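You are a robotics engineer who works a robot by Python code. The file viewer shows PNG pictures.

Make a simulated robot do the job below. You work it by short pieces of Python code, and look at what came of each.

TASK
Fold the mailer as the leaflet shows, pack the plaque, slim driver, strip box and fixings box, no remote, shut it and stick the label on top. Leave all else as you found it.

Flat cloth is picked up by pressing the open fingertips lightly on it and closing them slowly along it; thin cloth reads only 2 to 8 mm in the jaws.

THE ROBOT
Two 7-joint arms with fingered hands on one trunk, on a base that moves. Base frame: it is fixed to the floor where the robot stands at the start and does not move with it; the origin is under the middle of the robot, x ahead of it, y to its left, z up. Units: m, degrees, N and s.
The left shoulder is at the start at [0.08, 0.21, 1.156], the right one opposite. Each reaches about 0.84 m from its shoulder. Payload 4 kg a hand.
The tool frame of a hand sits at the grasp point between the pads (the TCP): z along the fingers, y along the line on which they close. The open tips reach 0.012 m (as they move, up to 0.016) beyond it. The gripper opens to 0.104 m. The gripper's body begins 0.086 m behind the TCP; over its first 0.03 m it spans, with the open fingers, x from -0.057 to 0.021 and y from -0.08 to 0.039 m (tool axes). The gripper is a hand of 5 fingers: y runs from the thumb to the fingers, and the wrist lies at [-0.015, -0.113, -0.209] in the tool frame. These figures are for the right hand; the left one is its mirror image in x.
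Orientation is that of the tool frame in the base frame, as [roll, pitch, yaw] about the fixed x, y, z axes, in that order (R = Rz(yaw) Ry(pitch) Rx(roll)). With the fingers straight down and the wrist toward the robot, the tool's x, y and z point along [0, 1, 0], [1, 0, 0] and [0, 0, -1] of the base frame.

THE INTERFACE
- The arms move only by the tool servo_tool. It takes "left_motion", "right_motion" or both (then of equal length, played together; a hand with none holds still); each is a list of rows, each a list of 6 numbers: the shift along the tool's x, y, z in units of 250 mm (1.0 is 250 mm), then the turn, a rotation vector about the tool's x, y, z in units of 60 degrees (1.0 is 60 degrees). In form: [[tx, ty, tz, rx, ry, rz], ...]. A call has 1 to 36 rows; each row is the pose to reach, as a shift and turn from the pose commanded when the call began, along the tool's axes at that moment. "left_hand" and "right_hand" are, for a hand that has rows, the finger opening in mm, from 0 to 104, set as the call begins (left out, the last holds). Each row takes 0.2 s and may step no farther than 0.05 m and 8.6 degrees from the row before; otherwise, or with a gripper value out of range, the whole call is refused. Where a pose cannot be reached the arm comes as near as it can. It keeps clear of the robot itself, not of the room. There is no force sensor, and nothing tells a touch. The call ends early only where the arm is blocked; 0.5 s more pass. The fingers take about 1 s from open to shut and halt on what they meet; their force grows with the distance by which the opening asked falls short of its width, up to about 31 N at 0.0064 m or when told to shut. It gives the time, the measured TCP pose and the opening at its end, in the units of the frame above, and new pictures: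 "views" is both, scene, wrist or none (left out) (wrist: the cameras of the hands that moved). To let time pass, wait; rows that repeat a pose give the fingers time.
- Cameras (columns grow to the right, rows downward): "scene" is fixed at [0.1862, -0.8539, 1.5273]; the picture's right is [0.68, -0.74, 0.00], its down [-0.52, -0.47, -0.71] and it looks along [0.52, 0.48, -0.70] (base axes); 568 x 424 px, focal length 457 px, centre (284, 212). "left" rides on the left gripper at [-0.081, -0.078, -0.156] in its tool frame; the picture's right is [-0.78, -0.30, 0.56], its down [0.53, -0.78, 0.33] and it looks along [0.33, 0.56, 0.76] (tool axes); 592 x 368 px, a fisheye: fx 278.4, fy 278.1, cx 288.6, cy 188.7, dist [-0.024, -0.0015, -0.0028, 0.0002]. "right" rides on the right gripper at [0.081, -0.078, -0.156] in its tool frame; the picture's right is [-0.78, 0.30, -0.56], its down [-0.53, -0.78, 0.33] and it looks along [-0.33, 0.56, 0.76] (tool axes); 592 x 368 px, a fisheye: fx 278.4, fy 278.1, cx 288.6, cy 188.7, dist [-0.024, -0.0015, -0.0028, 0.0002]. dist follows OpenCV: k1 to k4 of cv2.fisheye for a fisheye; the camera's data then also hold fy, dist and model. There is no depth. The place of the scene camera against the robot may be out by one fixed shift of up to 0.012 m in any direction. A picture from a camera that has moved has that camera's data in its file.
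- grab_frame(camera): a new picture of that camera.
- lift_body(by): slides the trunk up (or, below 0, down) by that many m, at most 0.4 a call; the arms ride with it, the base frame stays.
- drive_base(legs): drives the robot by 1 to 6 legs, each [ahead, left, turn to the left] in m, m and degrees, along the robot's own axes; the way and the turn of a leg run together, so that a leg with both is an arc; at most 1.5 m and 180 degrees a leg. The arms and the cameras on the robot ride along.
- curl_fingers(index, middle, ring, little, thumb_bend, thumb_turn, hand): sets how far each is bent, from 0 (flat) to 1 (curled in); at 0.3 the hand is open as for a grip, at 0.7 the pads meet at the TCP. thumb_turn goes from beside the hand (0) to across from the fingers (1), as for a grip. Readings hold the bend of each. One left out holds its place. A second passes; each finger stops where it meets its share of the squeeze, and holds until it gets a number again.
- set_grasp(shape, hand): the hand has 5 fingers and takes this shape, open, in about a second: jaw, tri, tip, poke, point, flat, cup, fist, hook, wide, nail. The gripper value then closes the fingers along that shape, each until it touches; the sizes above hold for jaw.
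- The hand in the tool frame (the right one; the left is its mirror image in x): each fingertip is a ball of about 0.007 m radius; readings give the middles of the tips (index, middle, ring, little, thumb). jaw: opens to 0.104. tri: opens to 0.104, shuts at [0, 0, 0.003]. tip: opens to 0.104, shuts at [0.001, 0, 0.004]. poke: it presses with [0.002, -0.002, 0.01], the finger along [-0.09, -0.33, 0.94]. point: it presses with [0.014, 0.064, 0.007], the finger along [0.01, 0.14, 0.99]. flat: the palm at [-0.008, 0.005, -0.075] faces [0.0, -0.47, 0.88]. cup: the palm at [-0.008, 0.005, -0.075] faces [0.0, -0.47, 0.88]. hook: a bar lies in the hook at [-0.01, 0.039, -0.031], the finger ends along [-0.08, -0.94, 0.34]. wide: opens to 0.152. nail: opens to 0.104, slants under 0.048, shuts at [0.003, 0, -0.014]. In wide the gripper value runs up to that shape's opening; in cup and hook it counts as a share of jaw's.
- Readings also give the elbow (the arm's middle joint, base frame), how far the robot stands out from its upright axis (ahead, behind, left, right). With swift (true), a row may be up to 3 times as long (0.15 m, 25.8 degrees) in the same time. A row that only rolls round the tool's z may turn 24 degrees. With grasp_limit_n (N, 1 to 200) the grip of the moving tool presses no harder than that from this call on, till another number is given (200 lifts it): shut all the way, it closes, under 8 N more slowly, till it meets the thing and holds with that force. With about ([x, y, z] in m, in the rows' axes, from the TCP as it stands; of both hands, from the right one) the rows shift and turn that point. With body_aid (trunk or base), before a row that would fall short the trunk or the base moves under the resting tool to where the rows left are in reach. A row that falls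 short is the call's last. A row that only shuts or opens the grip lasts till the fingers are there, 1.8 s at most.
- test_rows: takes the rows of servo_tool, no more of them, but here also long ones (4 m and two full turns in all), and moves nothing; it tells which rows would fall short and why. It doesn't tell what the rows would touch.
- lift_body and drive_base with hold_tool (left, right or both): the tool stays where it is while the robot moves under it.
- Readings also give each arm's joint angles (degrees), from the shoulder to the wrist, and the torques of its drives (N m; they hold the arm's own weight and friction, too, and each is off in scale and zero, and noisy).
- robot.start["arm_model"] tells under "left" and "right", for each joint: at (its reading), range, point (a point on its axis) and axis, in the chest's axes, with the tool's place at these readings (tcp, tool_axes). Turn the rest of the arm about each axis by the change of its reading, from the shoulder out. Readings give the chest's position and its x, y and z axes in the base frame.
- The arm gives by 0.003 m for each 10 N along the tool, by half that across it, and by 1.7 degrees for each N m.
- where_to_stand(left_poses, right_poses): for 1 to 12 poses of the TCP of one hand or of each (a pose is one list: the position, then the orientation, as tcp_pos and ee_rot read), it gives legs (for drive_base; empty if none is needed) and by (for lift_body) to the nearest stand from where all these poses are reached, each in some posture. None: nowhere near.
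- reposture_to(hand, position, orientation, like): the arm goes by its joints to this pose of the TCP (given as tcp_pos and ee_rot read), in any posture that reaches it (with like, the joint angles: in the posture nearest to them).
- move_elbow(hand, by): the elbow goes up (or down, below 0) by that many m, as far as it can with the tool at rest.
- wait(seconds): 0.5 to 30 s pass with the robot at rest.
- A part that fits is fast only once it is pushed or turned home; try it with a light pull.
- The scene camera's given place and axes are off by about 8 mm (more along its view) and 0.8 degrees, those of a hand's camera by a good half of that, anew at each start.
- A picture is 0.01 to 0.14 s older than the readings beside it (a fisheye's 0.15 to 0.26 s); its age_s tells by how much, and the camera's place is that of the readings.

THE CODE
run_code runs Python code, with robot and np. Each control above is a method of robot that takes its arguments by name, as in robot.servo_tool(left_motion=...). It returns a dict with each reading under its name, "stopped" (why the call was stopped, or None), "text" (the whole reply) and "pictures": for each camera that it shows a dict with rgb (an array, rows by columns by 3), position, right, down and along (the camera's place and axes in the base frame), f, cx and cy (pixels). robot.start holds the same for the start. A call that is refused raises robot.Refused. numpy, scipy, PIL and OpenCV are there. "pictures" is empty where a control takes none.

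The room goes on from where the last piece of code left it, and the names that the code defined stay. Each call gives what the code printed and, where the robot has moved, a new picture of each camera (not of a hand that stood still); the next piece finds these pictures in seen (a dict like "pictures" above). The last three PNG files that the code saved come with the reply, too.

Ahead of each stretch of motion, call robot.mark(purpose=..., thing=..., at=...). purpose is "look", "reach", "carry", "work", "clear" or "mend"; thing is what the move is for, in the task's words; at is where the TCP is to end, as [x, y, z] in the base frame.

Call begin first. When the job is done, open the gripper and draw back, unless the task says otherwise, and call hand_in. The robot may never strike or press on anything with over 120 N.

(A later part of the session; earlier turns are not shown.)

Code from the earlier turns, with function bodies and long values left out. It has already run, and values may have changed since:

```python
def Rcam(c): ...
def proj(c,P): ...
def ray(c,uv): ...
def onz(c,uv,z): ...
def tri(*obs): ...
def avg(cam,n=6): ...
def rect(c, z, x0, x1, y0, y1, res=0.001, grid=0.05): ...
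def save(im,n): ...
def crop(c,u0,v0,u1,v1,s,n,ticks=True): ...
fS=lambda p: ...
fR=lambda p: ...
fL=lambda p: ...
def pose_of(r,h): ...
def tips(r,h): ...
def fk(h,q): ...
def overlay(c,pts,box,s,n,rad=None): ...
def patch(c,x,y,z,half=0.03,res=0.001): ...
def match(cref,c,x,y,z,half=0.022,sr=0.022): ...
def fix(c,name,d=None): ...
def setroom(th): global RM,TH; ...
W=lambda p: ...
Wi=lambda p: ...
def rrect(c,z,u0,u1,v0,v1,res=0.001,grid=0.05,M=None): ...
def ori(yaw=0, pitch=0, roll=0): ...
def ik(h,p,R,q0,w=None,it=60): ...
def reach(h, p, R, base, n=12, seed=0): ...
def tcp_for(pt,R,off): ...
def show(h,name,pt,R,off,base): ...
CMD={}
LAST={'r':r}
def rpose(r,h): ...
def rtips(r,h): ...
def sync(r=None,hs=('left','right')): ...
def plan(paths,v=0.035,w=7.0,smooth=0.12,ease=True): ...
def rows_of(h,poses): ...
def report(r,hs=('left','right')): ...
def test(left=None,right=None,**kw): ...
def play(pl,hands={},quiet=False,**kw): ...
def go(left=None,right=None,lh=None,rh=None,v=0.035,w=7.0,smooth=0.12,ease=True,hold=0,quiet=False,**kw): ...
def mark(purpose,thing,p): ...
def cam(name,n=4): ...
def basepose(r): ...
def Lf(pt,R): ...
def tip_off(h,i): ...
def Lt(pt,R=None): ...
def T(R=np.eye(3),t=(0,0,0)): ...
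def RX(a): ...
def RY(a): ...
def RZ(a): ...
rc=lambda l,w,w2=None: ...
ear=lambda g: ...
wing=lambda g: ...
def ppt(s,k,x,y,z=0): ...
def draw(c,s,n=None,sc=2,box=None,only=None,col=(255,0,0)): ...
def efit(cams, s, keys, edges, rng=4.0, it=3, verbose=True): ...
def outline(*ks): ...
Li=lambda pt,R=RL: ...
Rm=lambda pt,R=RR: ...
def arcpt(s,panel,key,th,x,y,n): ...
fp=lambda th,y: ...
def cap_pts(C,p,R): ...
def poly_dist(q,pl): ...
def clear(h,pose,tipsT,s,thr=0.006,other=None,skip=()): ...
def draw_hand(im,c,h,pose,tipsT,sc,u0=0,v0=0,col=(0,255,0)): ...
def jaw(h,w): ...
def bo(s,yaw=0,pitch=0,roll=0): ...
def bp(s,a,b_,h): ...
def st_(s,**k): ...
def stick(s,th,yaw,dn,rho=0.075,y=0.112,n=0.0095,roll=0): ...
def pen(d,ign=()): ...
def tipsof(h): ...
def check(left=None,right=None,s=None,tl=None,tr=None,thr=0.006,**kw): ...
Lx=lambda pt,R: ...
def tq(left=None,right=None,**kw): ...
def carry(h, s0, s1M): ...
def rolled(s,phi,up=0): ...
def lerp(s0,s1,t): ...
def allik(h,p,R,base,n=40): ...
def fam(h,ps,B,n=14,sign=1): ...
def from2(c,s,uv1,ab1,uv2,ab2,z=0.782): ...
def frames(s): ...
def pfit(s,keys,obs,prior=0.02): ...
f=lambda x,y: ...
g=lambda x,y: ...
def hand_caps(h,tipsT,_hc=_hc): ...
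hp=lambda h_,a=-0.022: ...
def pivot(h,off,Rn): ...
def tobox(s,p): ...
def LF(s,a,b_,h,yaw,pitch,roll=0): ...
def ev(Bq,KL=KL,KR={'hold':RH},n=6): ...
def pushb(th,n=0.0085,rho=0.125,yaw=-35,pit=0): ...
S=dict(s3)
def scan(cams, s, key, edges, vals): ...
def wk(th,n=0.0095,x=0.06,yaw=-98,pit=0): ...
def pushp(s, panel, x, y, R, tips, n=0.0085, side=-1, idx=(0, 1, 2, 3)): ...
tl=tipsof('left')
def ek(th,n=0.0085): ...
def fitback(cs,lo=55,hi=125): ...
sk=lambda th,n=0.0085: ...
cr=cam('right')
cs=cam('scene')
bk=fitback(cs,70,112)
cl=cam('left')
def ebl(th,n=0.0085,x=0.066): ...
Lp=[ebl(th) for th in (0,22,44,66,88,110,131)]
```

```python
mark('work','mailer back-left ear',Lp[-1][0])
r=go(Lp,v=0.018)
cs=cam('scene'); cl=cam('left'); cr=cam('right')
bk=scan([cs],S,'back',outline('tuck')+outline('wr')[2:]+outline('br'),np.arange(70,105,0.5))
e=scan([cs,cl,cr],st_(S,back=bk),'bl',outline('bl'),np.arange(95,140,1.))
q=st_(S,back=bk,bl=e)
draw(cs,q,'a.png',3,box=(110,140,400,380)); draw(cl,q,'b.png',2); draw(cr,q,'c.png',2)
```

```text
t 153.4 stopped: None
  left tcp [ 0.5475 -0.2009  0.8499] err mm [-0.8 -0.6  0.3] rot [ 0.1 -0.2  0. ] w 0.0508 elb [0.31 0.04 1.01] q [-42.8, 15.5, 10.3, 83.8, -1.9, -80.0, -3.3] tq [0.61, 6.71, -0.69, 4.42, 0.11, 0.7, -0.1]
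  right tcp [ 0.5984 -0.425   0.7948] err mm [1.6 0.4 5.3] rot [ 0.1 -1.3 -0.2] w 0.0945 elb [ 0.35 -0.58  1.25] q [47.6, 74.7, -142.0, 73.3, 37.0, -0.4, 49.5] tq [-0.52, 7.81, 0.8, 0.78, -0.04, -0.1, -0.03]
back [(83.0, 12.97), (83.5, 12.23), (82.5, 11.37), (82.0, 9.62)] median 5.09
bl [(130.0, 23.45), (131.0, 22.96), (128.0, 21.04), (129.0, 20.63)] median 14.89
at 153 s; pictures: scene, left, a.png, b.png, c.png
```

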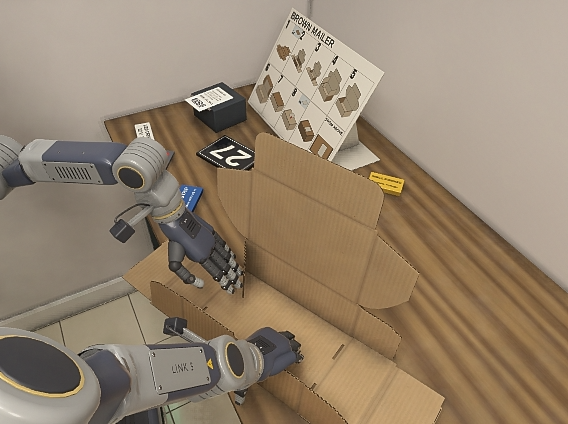

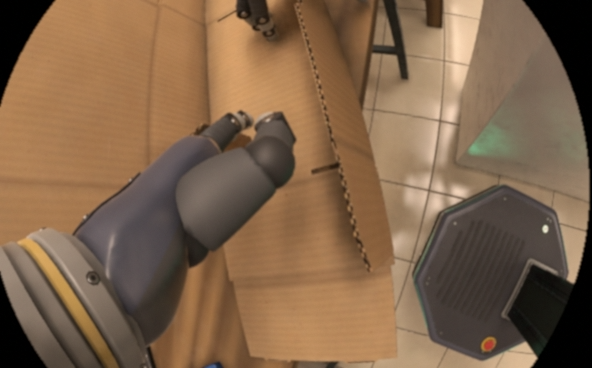

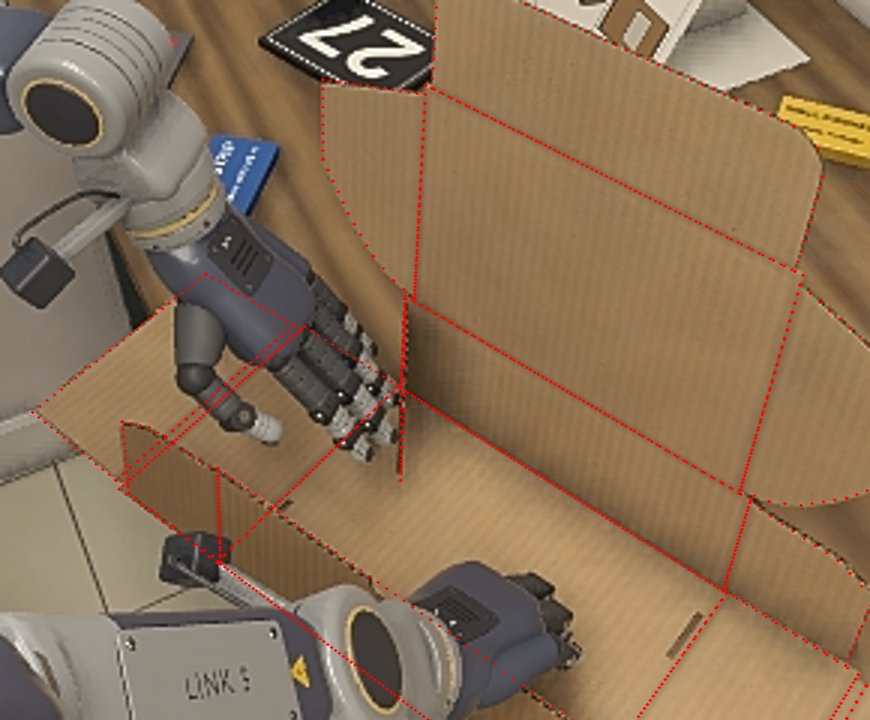

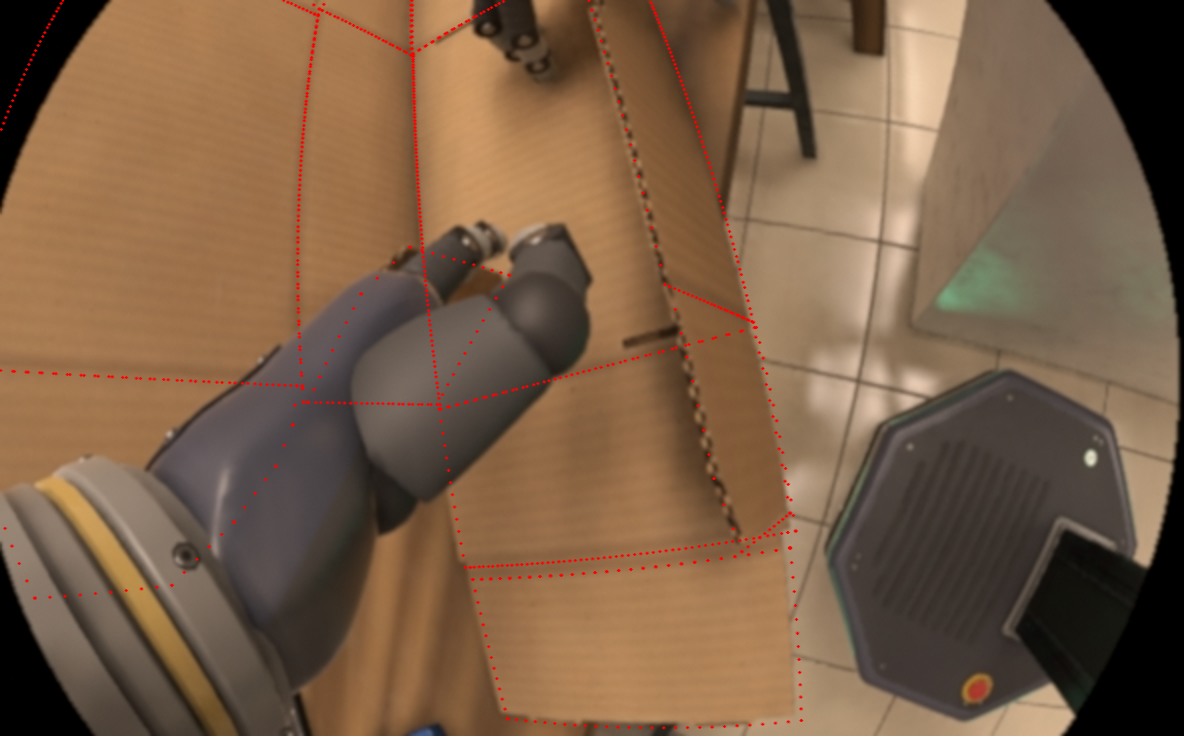

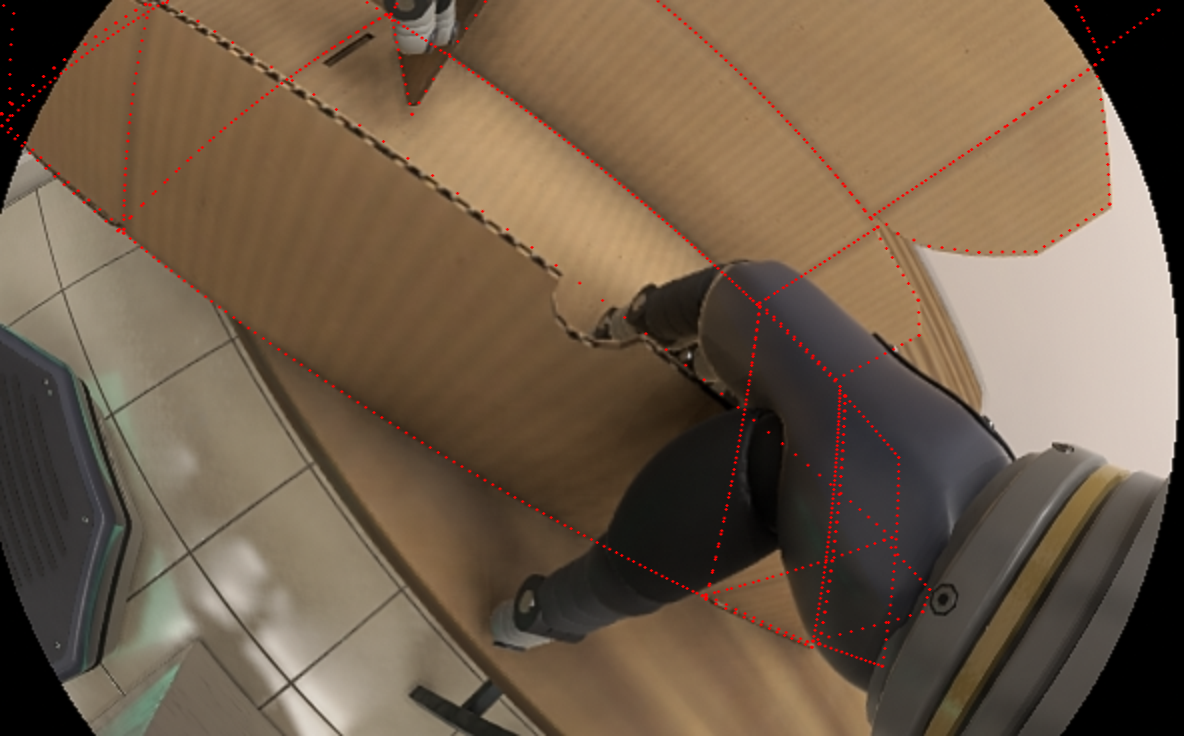

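```python
S.update(back=85,bl=88)
def fw(th,n=0.0085): return pushp(st_(S,front=th),'fl',0.008,0.070,bo(S,-96,-14),tl,n,side=1,idx=(0,))
for th in (99,86): print(th,clear('left',fw(th),tl,st_(S,front=th),0.012,other=('right',CMD['right'],tipsof('right'))))
Lp=[ebl(108),ebl(86,0.012),fw(99,0.022),fw(99),fw(85.5)]
check(Lp[:3],None,st_(S,bl=131)); print(tq(Lp)[1])
```

```text
99 {'t0-front': 4, 'f0-fl': 7, 't0-fl': 0}
86 {'t0-front': 4, 'f0-fl': 10, 't0-fl': 1}
left 6 {'t2-bl': (6, 0)}
6 rows: every row is in reach
left fingertips at the last pose, as now bent (base frame): [[0.429, -0.414, 0.848], [0.451, -0.421, 0.839], [0.473, -0.415, 0.846], [0.494, -0.393, 0.86], [0.401, -0.369, 0.886]]
every row is in reach
at 153 s; pictures: scene
```

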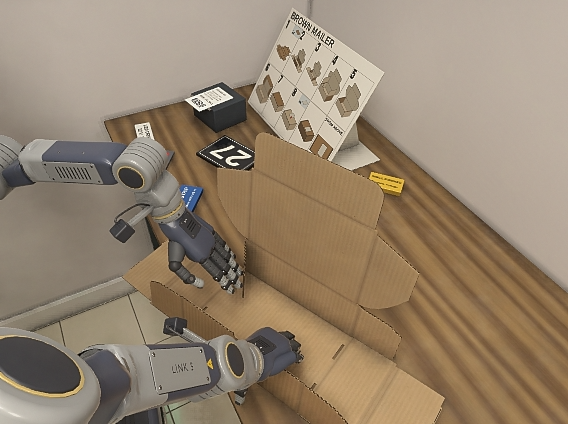

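```python
Lp[-1]=fw(87)
mark('work','mailer front wall',Lp[-1][0])
r=go(Lp,v=[0.018,0.018,0.025,0.012,0.008])
def fitall(cams,s,earkeys=(),fr=(80,104)):
    s=dict(s); cs=cams[0]
    s['back']=scan([cs],s,'back',outline('tuck')+outline('wr')[2:],np.arange(70,105,0.5))
    s['front']=scan(cams,s,'front',[('front',(0.088,-0.13),(0.088,-0.02)),('front',(0.088,0.02),(0.088,0.13))]+(outline('fr') if s['fr']==0 else []),np.arange(*fr,0.5))
    for k in earkeys: s[k]=scan(cams,s,k,outline(k),np.arange(50,140,1.))
    return s
cs=cam('scene'); cl=cam('left'); cr=cam('right')
q=fitall([cs,cl,cr],S,['bl'])
draw(cs,q,'a.png',3,box=(110,140,400,380)); draw(cl,q,'b.png',2); draw(cr,q,'c.png',2)
```

```text
t 156.1 stopped: None
  left tcp [ 0.4927 -0.1641  0.8506] err mm [-0.9  1.7 -0.5] rot [ 0.2 -0.   0.3] w 0.0513 elb [0.27 0.09 1.01] q [-39.7, 3.0, 7.6, 97.0, 10.5, -79.8, -28.9] tq [0.41, 5.08, -0.56, 3.99, 0.59, 0.34, -0.07]
  right tcp [ 0.5982 -0.4247  0.7951] err mm [1.4 0.7 5.6] rot [ 0.3 -1.3 -0.3] w 0.0947 elb [ 0.35 -0.58  1.25] q [47.6, 74.7, -142.0, 73.4, 36.9, -0.3, 49.4] tq [0.04, 7.38, 0.86, 0.6, -0.11, -0.26, -0.05]
back [(81.5, 13.61), (81.0, 12.36), (82.0, 11.77), (80.5, 9.31)] median 3.57
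front [(89.0, 15.63), (88.5, 15.37), (89.5, 14.56), (90.5, 13.72)] median 9.61
bl [(86.0, 15.77), (88.0, 15.35), (87.0, 15.0), (85.0, 14.54)] median 8.12
at 156 s; pictures: scene, left, a.png, b.png, c.png
```

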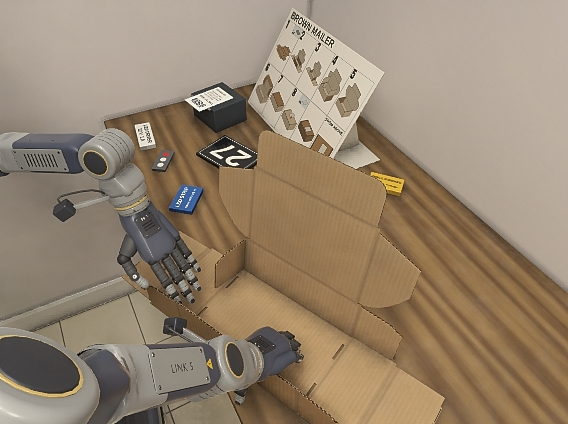

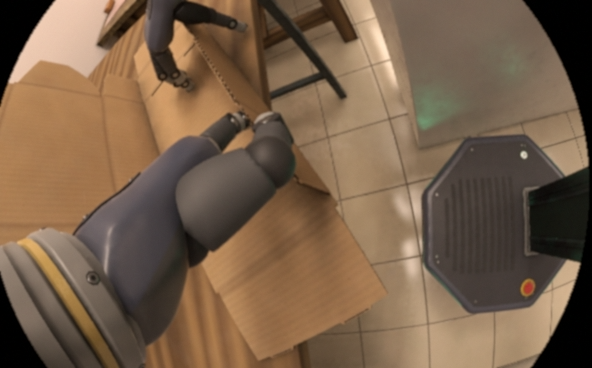

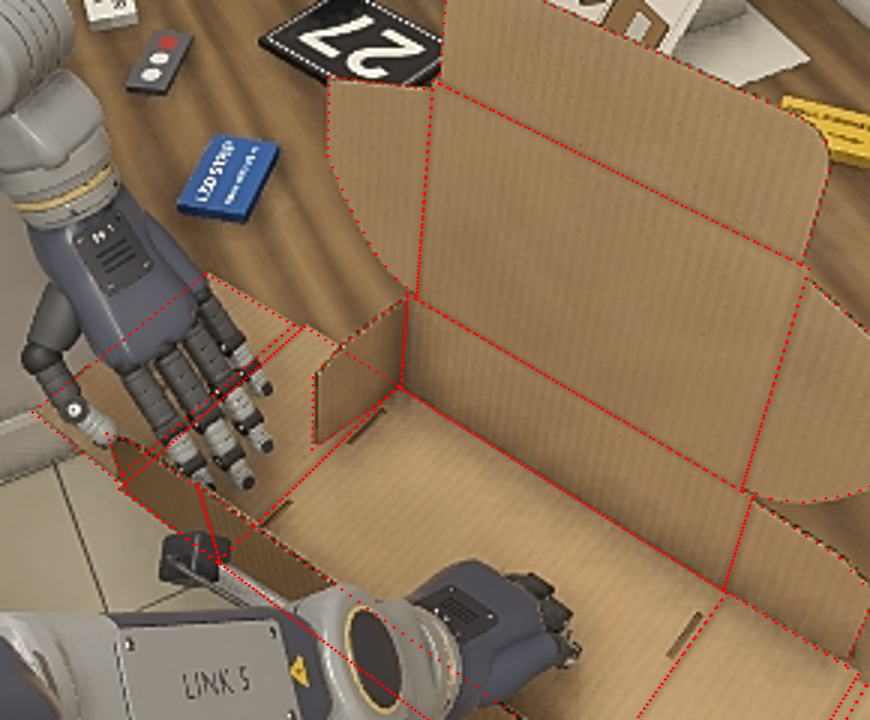

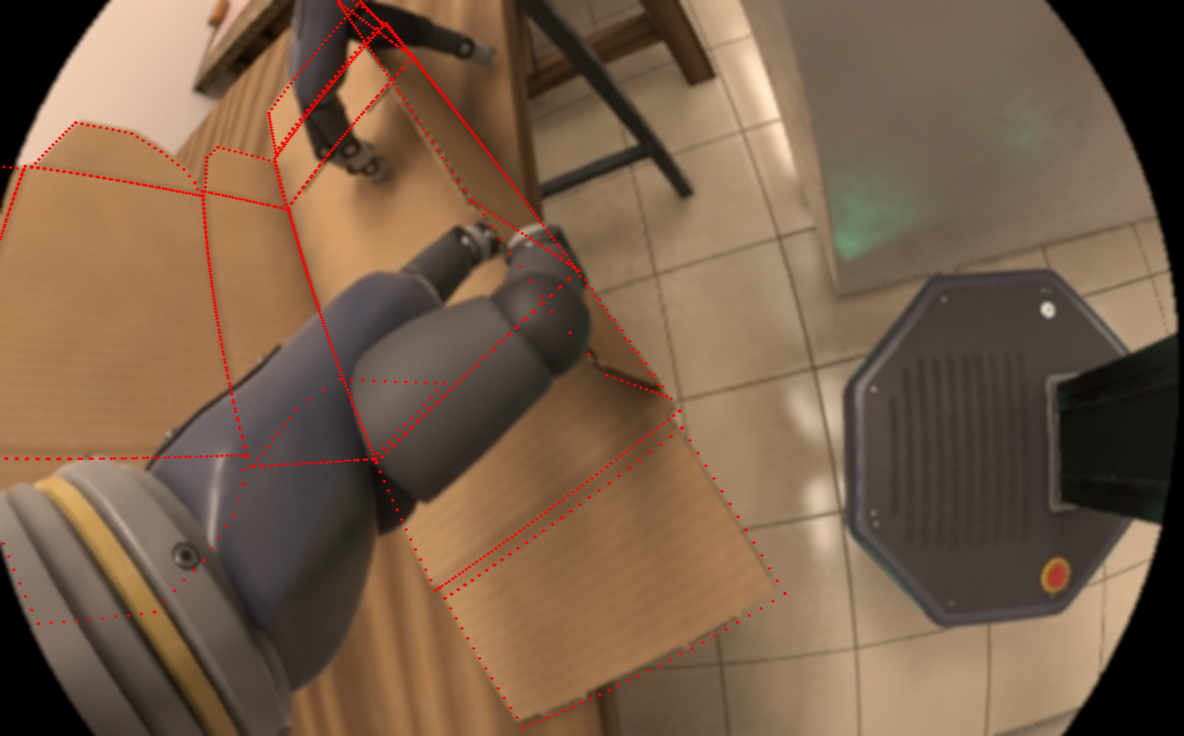

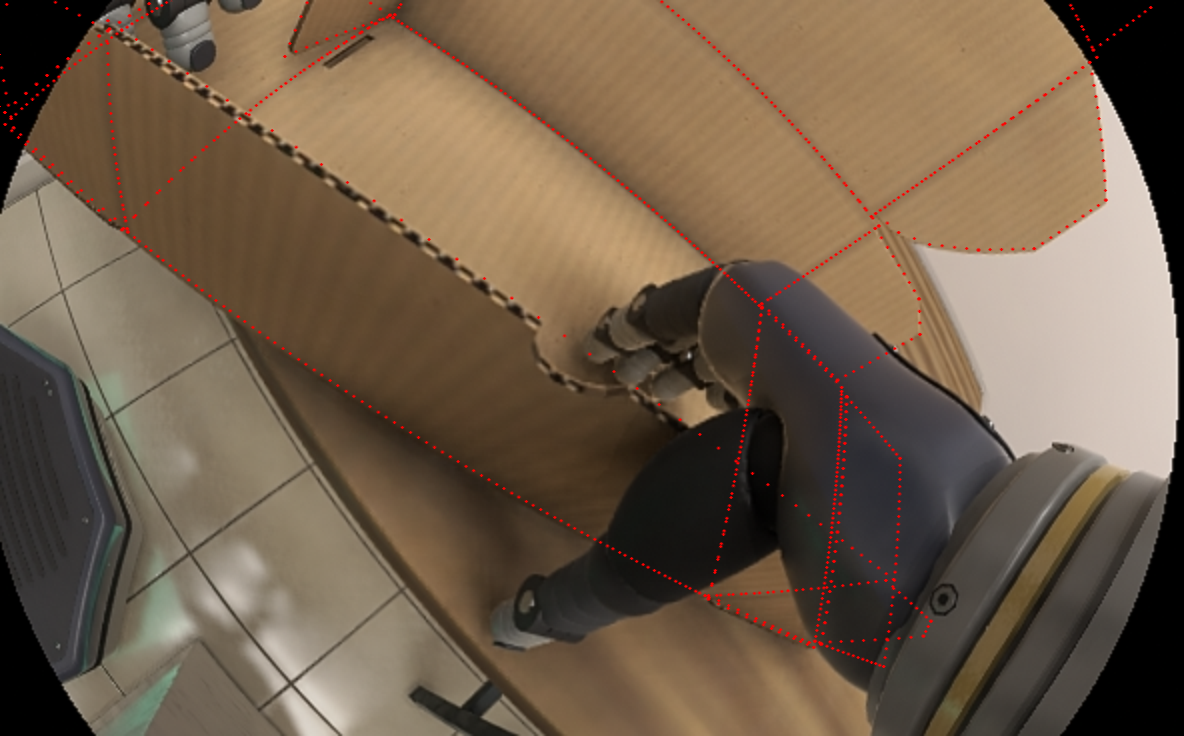

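```python
S.update(back=81.5,bl=86,front=89)
def efl(th,n=0.0085,x=0.066): 
    yaw=np.interp(th,[0,45,90,132],[-64,-70,-90,-108]); h=np.interp(th,[0,50,100,132],[0.024,0.026,0.034,0.036]); roll=np.interp(th,[0,30,80],[-15,-12,0])
    return pushp(st_(S,fl=th),'fl',x,h,bo(S,yaw,-10,roll),tl,n)
for th in (0,20,40,60,90,110,120,132): print(th,clear('left',efl(th),tl,st_(S,fl=th),0.012,other=('right',CMD['right'],tipsof('right'))))
La=[LF(S,-0.052,0.175,0.098,-88,-13,-3),LF(S,-0.125,0.185,0.10,-72,-10,-10),efl(0,0.026)]
check(La,None,S)
Lp=[efl(th) for th in (0,22,44,66,88,110,131)]
print(tq(La+Lp)[1])
```

```text
0 {'palm-fl': 12, 't2-fl': 8, 'f3-fl': 1, 't3-fl': -1}
20 {'t1-fl': 12, 't2-fl': -1, 't3-fl': 0}
40 {'t1-fl': 5, 't2-fl': -1}
60 {'t1-fl': -1, 't2-fl': -1}
90 {'t0-fl': 8, 't1-fl': -1, 't2-fl': 7, 't2-bl': 3}
110 {'t0-fl': 3, 't1-fl': -1, 't2-fl': 12, 'f2-bl': -1, 't2-bl': -4, 'f3-bl': 9, 't3-bl': -5}
120 {'t0-fl': 1, 't1-fl': -1, 'f2-bl': -6, 't2-bl': 0, 'f3-bl': -8, 't3-bl': -7}
132 {'t0-fl': -1, 't1-fl': 0, 'palm-bl': 3, 'f1-bl': 10, 'f2-bl': -4, 'f3-bl': -6, 't3-bl': 10}
left 9 {'t0-fl': (0, 0), 't3-fl': (5, 6)}
9 rows: every row is in reach
left fingertips at the last pose, as now bent (base frame): [[0.321, -0.415, 0.813], [0.342, -0.412, 0.801], [0.357, -0.393, 0.8], [0.365, -0.361, 0.807], [0.28, -0.384, 0.855]]
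every row is in reach
at 156 s; pictures: scene
```

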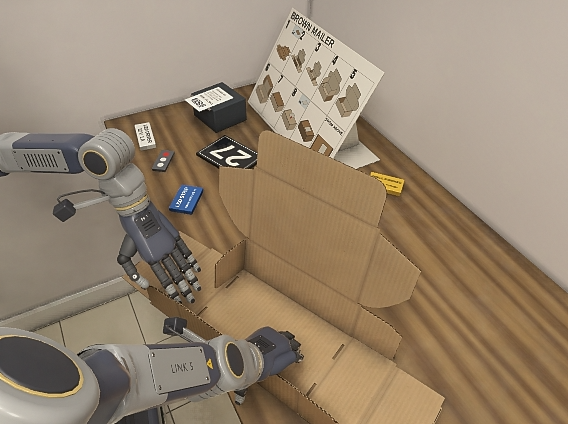

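```python
def efl(th,n=0.0085): 
    yaw=np.interp(th,[0,45,90,132],[-64,-70,-84,-88]); h=np.interp(th,[0,45,90,132],[0.024,0.026,0.052,0.062]); roll=np.interp(th,[0,30,80,115],[-15,-12,6,22])
    return pushp(st_(S,fl=th),'fl',np.interp(th,[60,100],[0.066,0.058]),h,bo(S,yaw,np.interp(th,[60,120],[-10,-16]),roll),tl,n)
for th in (0,20,40,60,80,90,100,110,120,132): print(th,clear('left',efl(th),tl,st_(S,fl=th),0.012,other=('right',CMD['right'],tipsof('right'))))
La=[LF(S,-0.047,0.165,0.10,-90,-13,-3),LF(S,-0.13,0.175,0.105,-72,-10,-10),efl(0,0.028)]
check(La,None,S)
Lp=[efl(th) for th in (0,22,44,66,88,110,131)]
print(tq(La+Lp)[1])
```

```text
0 {'palm-fl': 12, 't2-fl': 8, 'f3-fl': 1, 't3-fl': -1}
20 {'t1-fl': 12, 't2-fl': -1, 't3-fl': 0}
40 {'t1-fl': 5, 't2-fl': -1}
60 {'t1-fl': -1, 't2-fl': 0}
80 {'t0-fl': 8, 't1-fl': -1, 't2-fl': 5}
90 {'t0-fl': 5, 't1-fl': -1, 't2-fl': 8, 't2-bl': 12}
100 {'t0-fl': 1, 't1-fl': -1, 't2-fl': 11, 't2-bl': 6}
110 {'t0-fl': -1, 't1-fl': 1, 't2-bl': 7, 't3-bl': 6}
120 {'f0-fl': 11, 't0-fl': -1, 't1-fl': 5, 't3-bl': 5}
132 {'tt-front': 3, 'f0-fl': 7, 't0-fl': -1, 't1-fl': 9, 'tt-fl': 2}
left 9 {'t0-fl': (2, 0)}
9 rows: every row is in reach
left fingertips at the last pose, as now bent (base frame): [[0.319, -0.415, 0.813], [0.34, -0.412, 0.801], [0.355, -0.394, 0.8], [0.363, -0.362, 0.807], [0.278, -0.385, 0.855]]
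every row is in reach
at 156 s; pictures: scene
```

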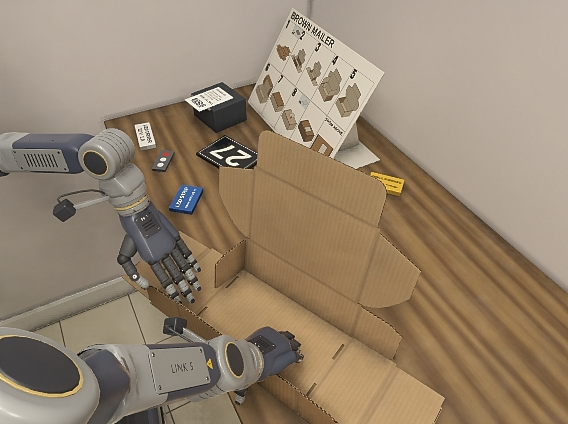

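```python
mark('reach','mailer front-left ear',La[-1][0])
r=go(La,v=0.03)
cs=cam('scene'); cl=cam('left'); cr=cam('right')
q=fitall([cs,cl,cr],S,['bl'])
draw(cs,q,'a.png',3,box=(110,140,400,380)); draw(cl,q,'b.png',2); draw(cr,q,'c.png',2)
```

```text
t 158.6 stopped: None
  left tcp [ 0.3673 -0.2194  0.8028] err mm [ 1.7 -0.   0.1] rot [-0.1  0.1 -0.1] w 0.0507 elb [0.23 0.16 1.02] q [-48.8, -12.0, -8.0, 97.1, -2.0, -54.6, 31.1] tq [0.57, 1.97, -0.54, 4.65, -0.23, 0.75, -0.08]
  right tcp [ 0.5983 -0.4247  0.7947] err mm [1.5 0.7 5.2] rot [ 0.3 -1.3 -0.3] w 0.0942 elb [ 0.35 -0.58  1.25] q [47.4, 74.6, -142.1, 73.1, 37.0, -0.2, 49.5] tq [-0.48, 7.8, 0.55, 0.37, -0.01, -0.24, -0.01]
back [(81.5, 13.69), (81.0, 12.48), (82.0, 11.85), (80.5, 9.35)] median 3.6
front [(89.0, 15.93), (89.5, 14.78), (88.5, 14.33), (87.5, 12.48)] median 6.8
bl [(86.0, 23.09), (87.0, 21.56), (85.0, 21.39), (88.0, 20.93)] median 8.4
at 159 s; pictures: scene, left, a.png, b.png, c.png
```

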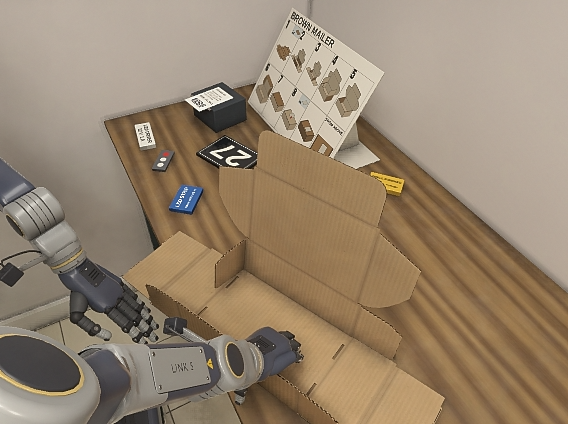

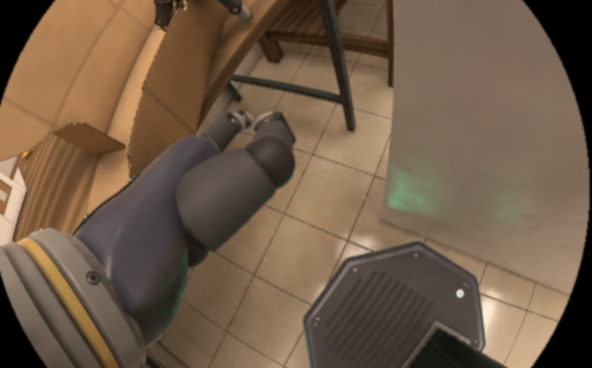

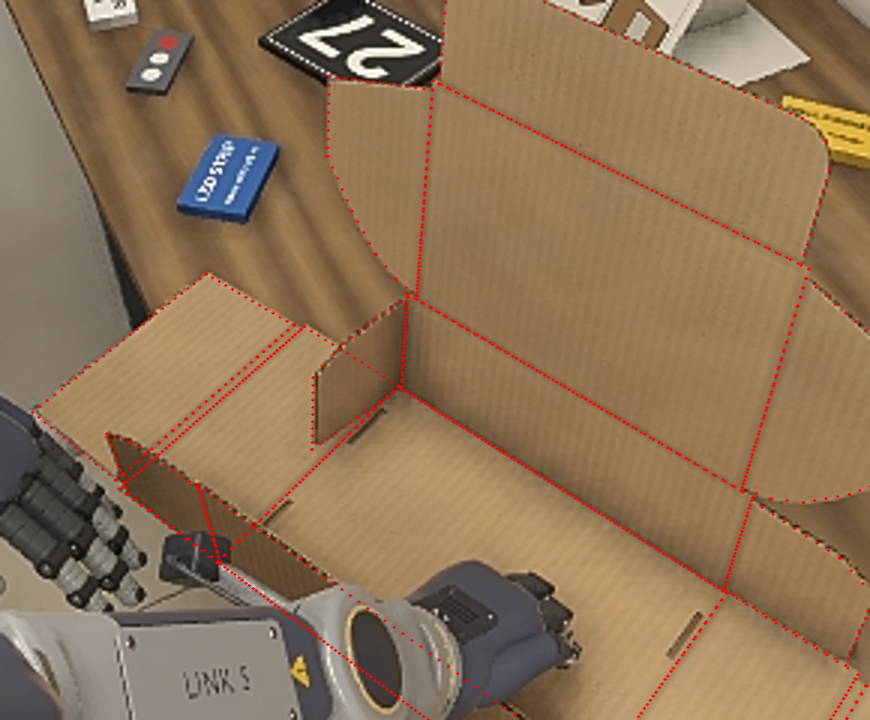

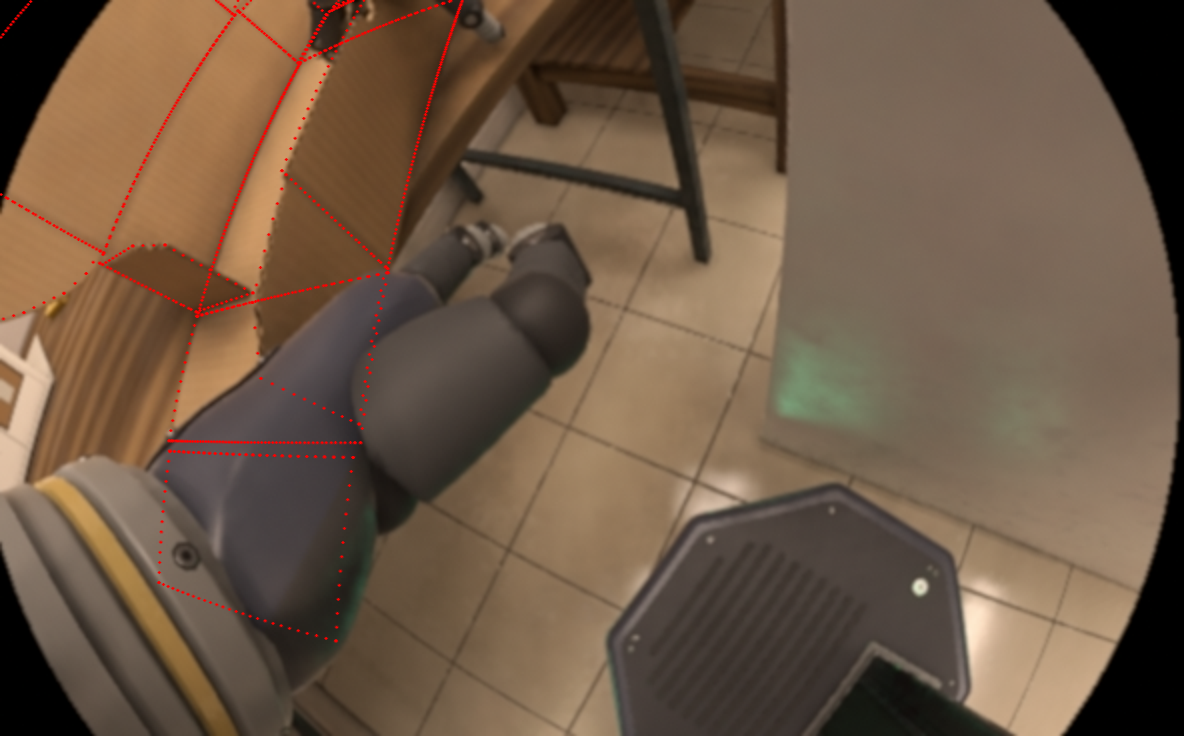

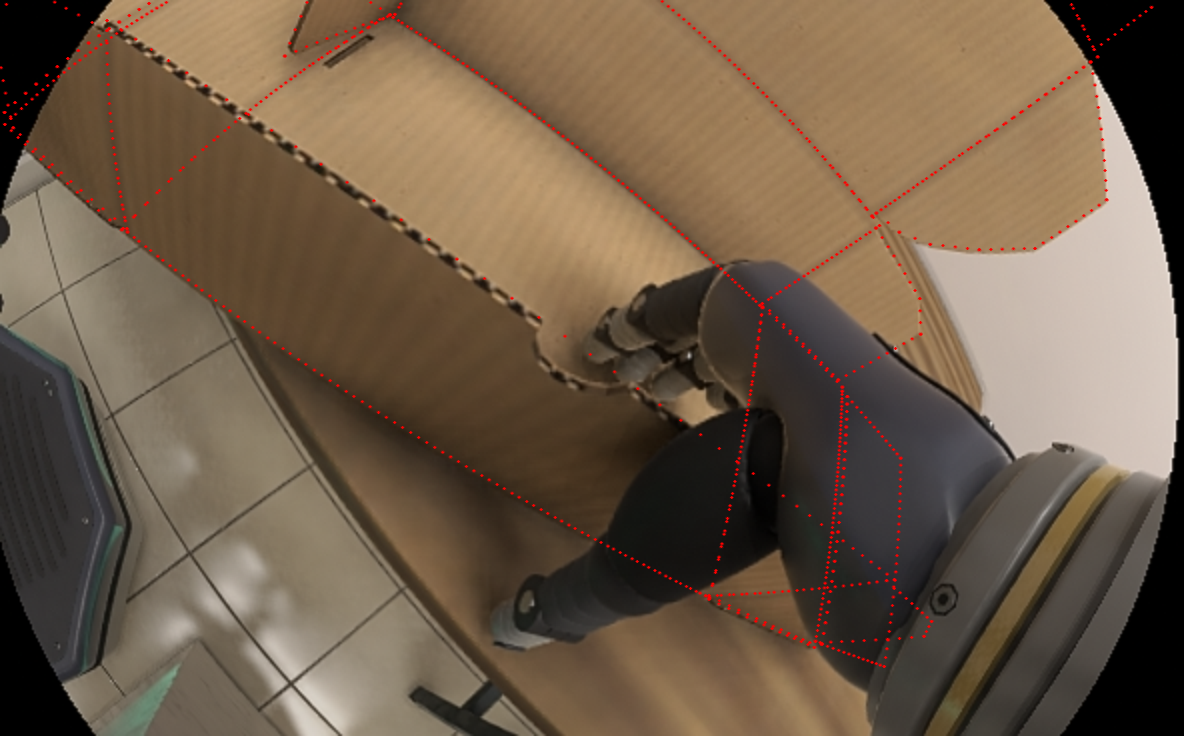

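```python
mark('work','mailer front-left ear',Lp[-1][0])
r=go(Lp,v=0.018)
cs=cam('scene'); cl=cam('left'); cr=cam('right')
q=fitall([cs,cl,cr],S,['bl','fl'])
draw(cs,q,'a.png',3,box=(110,140,400,380)); draw(cl,q,'b.png',2); draw(cr,q,'c.png',2)
```

```text
t 162.0 stopped: None
  left tcp [ 0.5346 -0.1882  0.8524] err mm [ 0.6 -0.1  1.7] rot [ 0.  -0.1 -0.4] w 0.0511 elb [0.29 0.07 1.01] q [-49.5, 7.6, 2.3, 90.5, -19.1, -74.5, -9.3] tq [1.46, 6.89, 0.05, 4.38, -1.32, 1.04, 0.17]
  right tcp [ 0.6013 -0.4274  0.7963] err mm [ 4.6 -1.9  6.8] rot [ 0.1 -0.9 -0.6] w 0.0926 elb [ 0.36 -0.58  1.25] q [46.7, 75.2, -142.5, 73.0, 37.7, -0.3, 50.3] tq [-0.77, 5.82, -1.09, 2.54, -0.15, -0.09, -0.13]
back [(70.0, 4.4), (72.0, 4.32), (72.5, 4.3), (73.0, 4.24)] median 3.4
front [(81.5, 5.84), (82.0, 5.82), (95.5, 5.8), (81.0, 5.78)] median 5.26
bl [(112.0, 12.08), (75.0, 12.01), (74.0, 11.94), (123.0, 11.94)] median 10.44
fl [(102.0, 14.39), (101.0, 14.11), (103.0, 13.38), (100.0, 13.09)] median 10.3
at 162 s; pictures: scene, left, a.png, b.png, c.png
```

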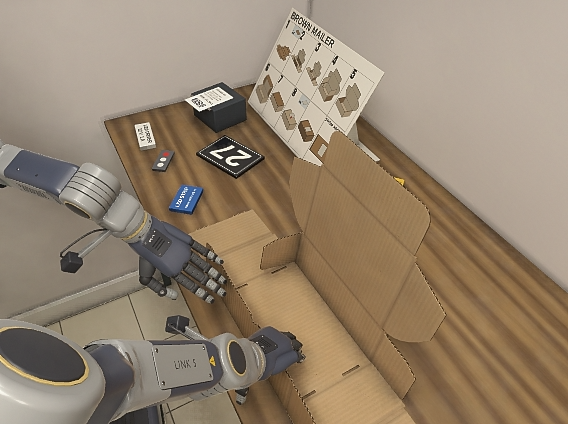

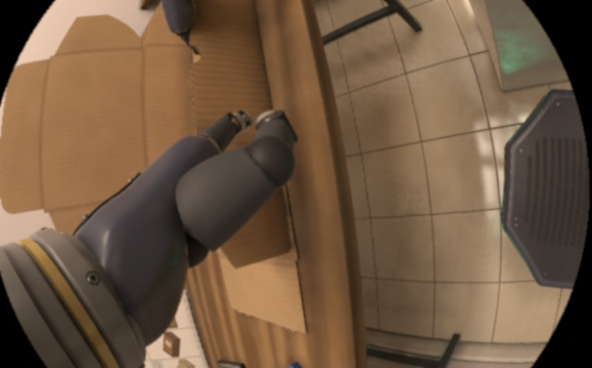

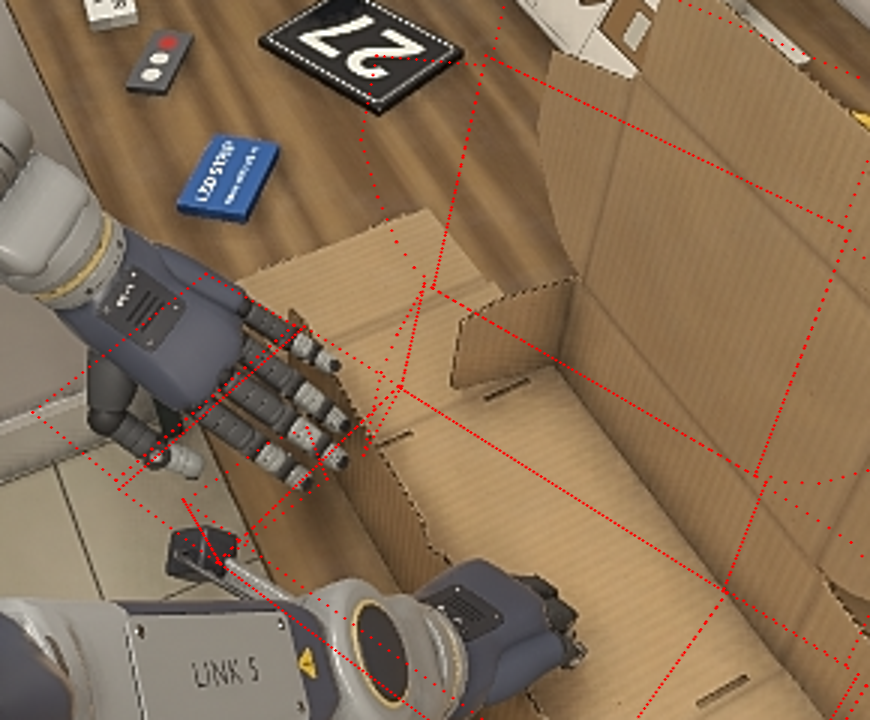

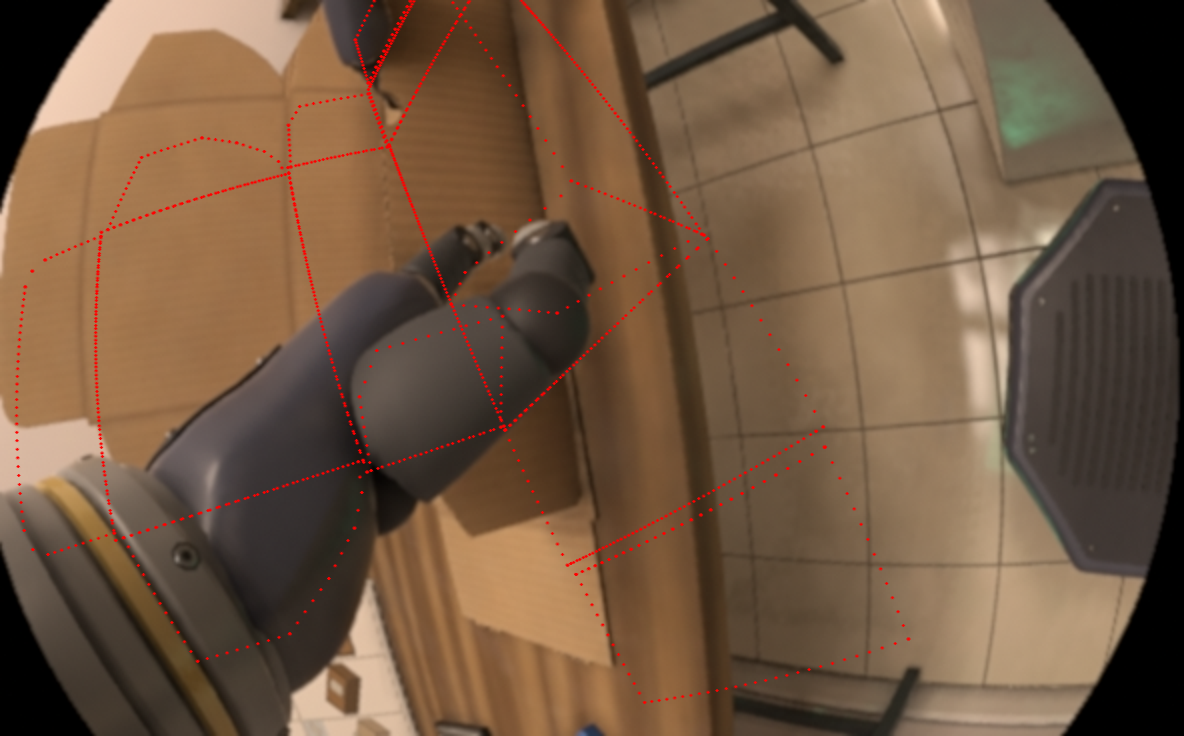

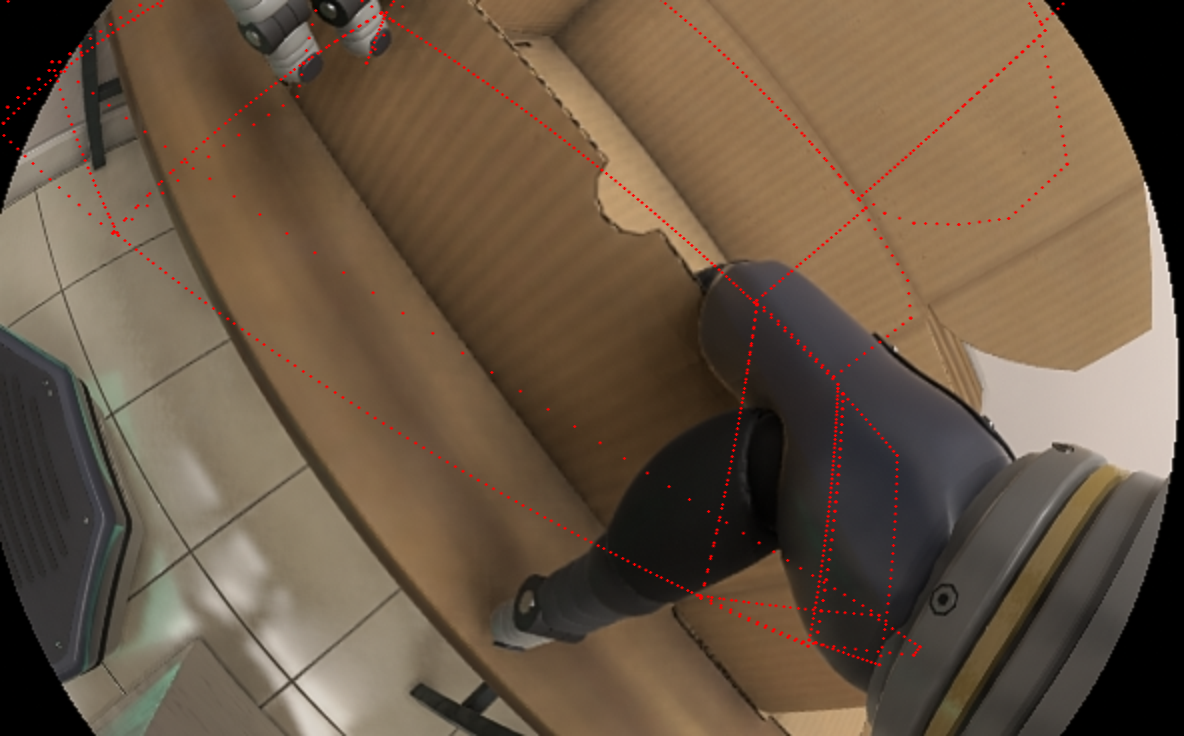

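```python
crop(cs,170,190,330,350,6,'a.png'); crop(cl,180,150,380,368,4,'b.png')
```

```text
at 162 s; pictures: a.png, b.png
```

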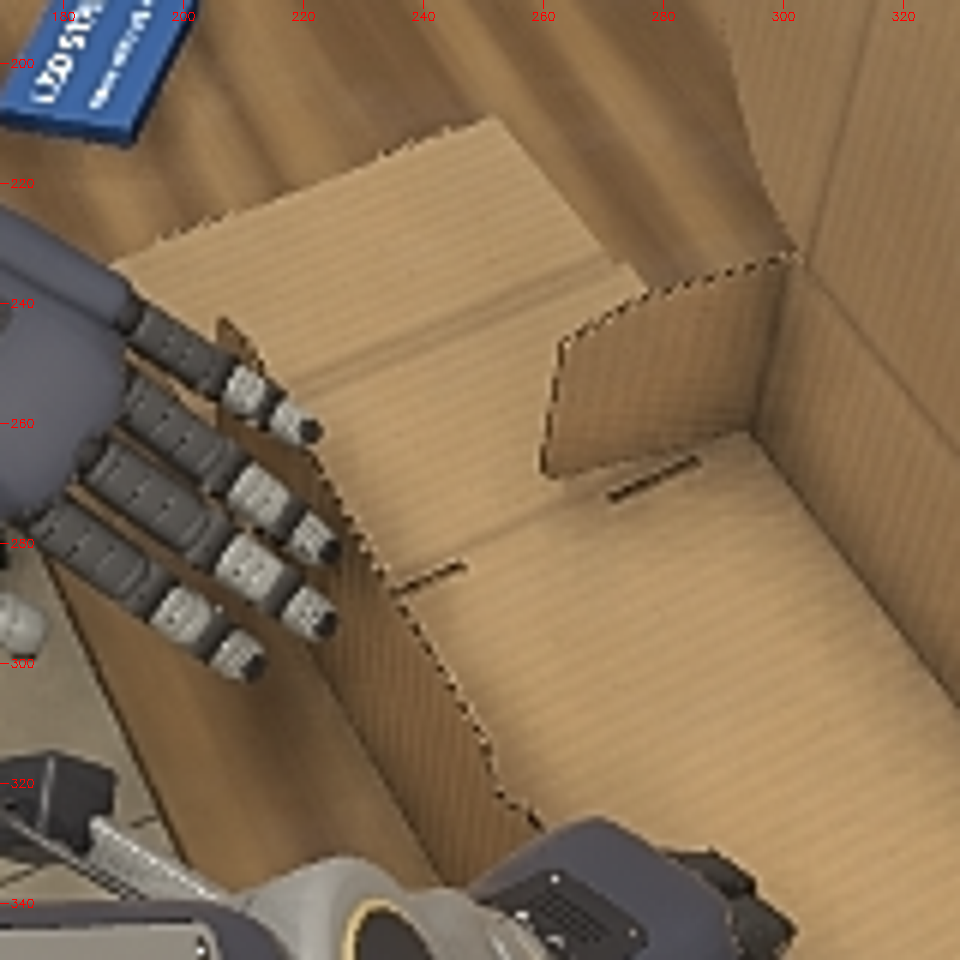

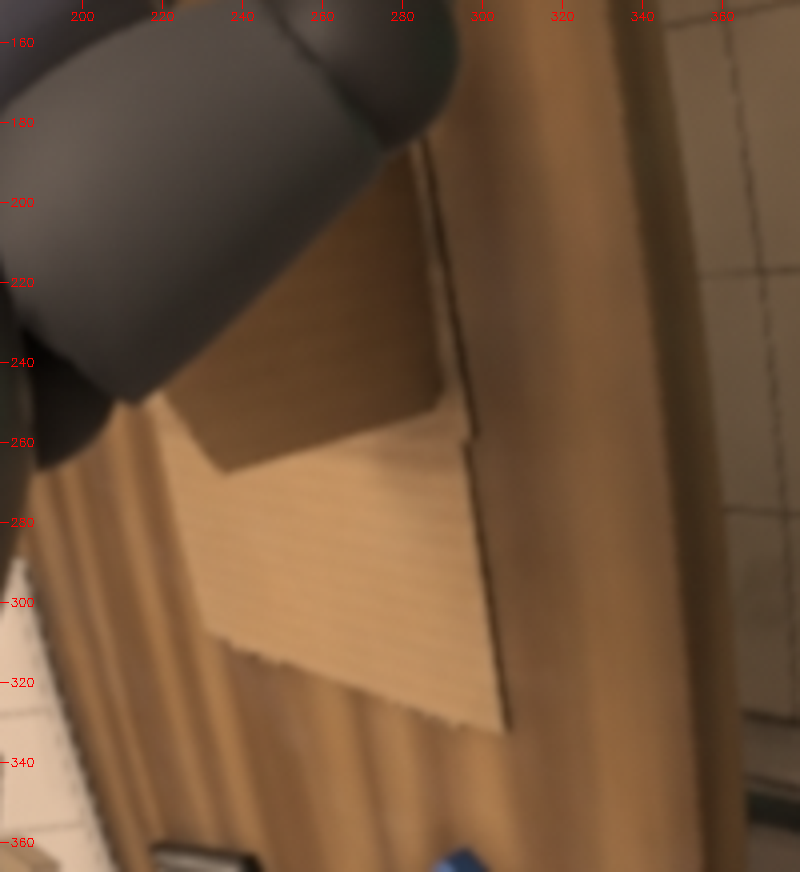

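```python
q=from2(cs,S,(252,209),(0.081,0.316),(294,261.5),(0.0868,0.1325))
q=st_(q,front=100,fl=3)
q=pfit(q,['u','v','yaw','front','fl','back'],[(cs,'il',(0.087,-0.081),(252,209)),(cs,'floor',(0.0868,0.1325),(294,261.5)),(cl,'il',(0.087,0.081),(307,332)),(cs,'fl',(0.0835,0.068),(206,242.5)),(cl,'fl',(0.0835,0.068),(235,267.5)),(cs,'bl',(0,-0.085),(302,232)),(cs,'front',(0.088,0.13),(231,280))][:6])
ES3=[('il',(0.087,-0.081),(0.087,0.081)),('il',(0,0.084),(0.087,0.081)),('il',(0,-0.084),(0.087,-0.081)),('front',(0,-0.05),(0,0.13)),('back',(0,-0.13),(0,0.13))]
q=efit([cs,cl,cr],q,['u','v','yaw','front','fl','back','bl'],ES3+outline('tuck')+outline('wr')[2:]+outline('br')+outline('bl')[1:]+outline('fl')[1:]+[('front',(0.088,-0.13),(0.088,-0.02))],rng=5,it=4)
draw(cs,q,'a.png',2); draw(cl,q,'b.png',2); draw(cr,q,'c.png',2)
print(clear('left',rpose(LAST['r'],'left'),tipsof('left'),q,0.008)); print(clear('right',rpose(LAST['r'],'right'),tipsof('right'),q,0.008))
```

```text
{'u': 0.6957, 'v': -0.3661, 'yaw': 1.5228, 'front': 82.3003, 'fl': 14.117, 'back': 82.0816} res [1.  1.1 1.5 0.3 0.5 0.7]
{'u': 0.6923, 'v': -0.3641, 'yaw': 1.2258, 'front': 80.4362, 'fl': 17.3164, 'back': 80.444, 'bl': 85.0827} n 686 med 0.67
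{'f1-front': 4, 't1-front': -8, 'f2-front': 6, 't2-front': -1}
{'t0-floor': 2, 't1-floor': 2, 't2-floor': 5, 'palm-front': 7, 'thumb-front': 3, 't0-table': 4, 't1-table': 4, 't2-table': 7, 'tt-table': 6}
at 162 s; pictures: a.png, b.png, c.png
```

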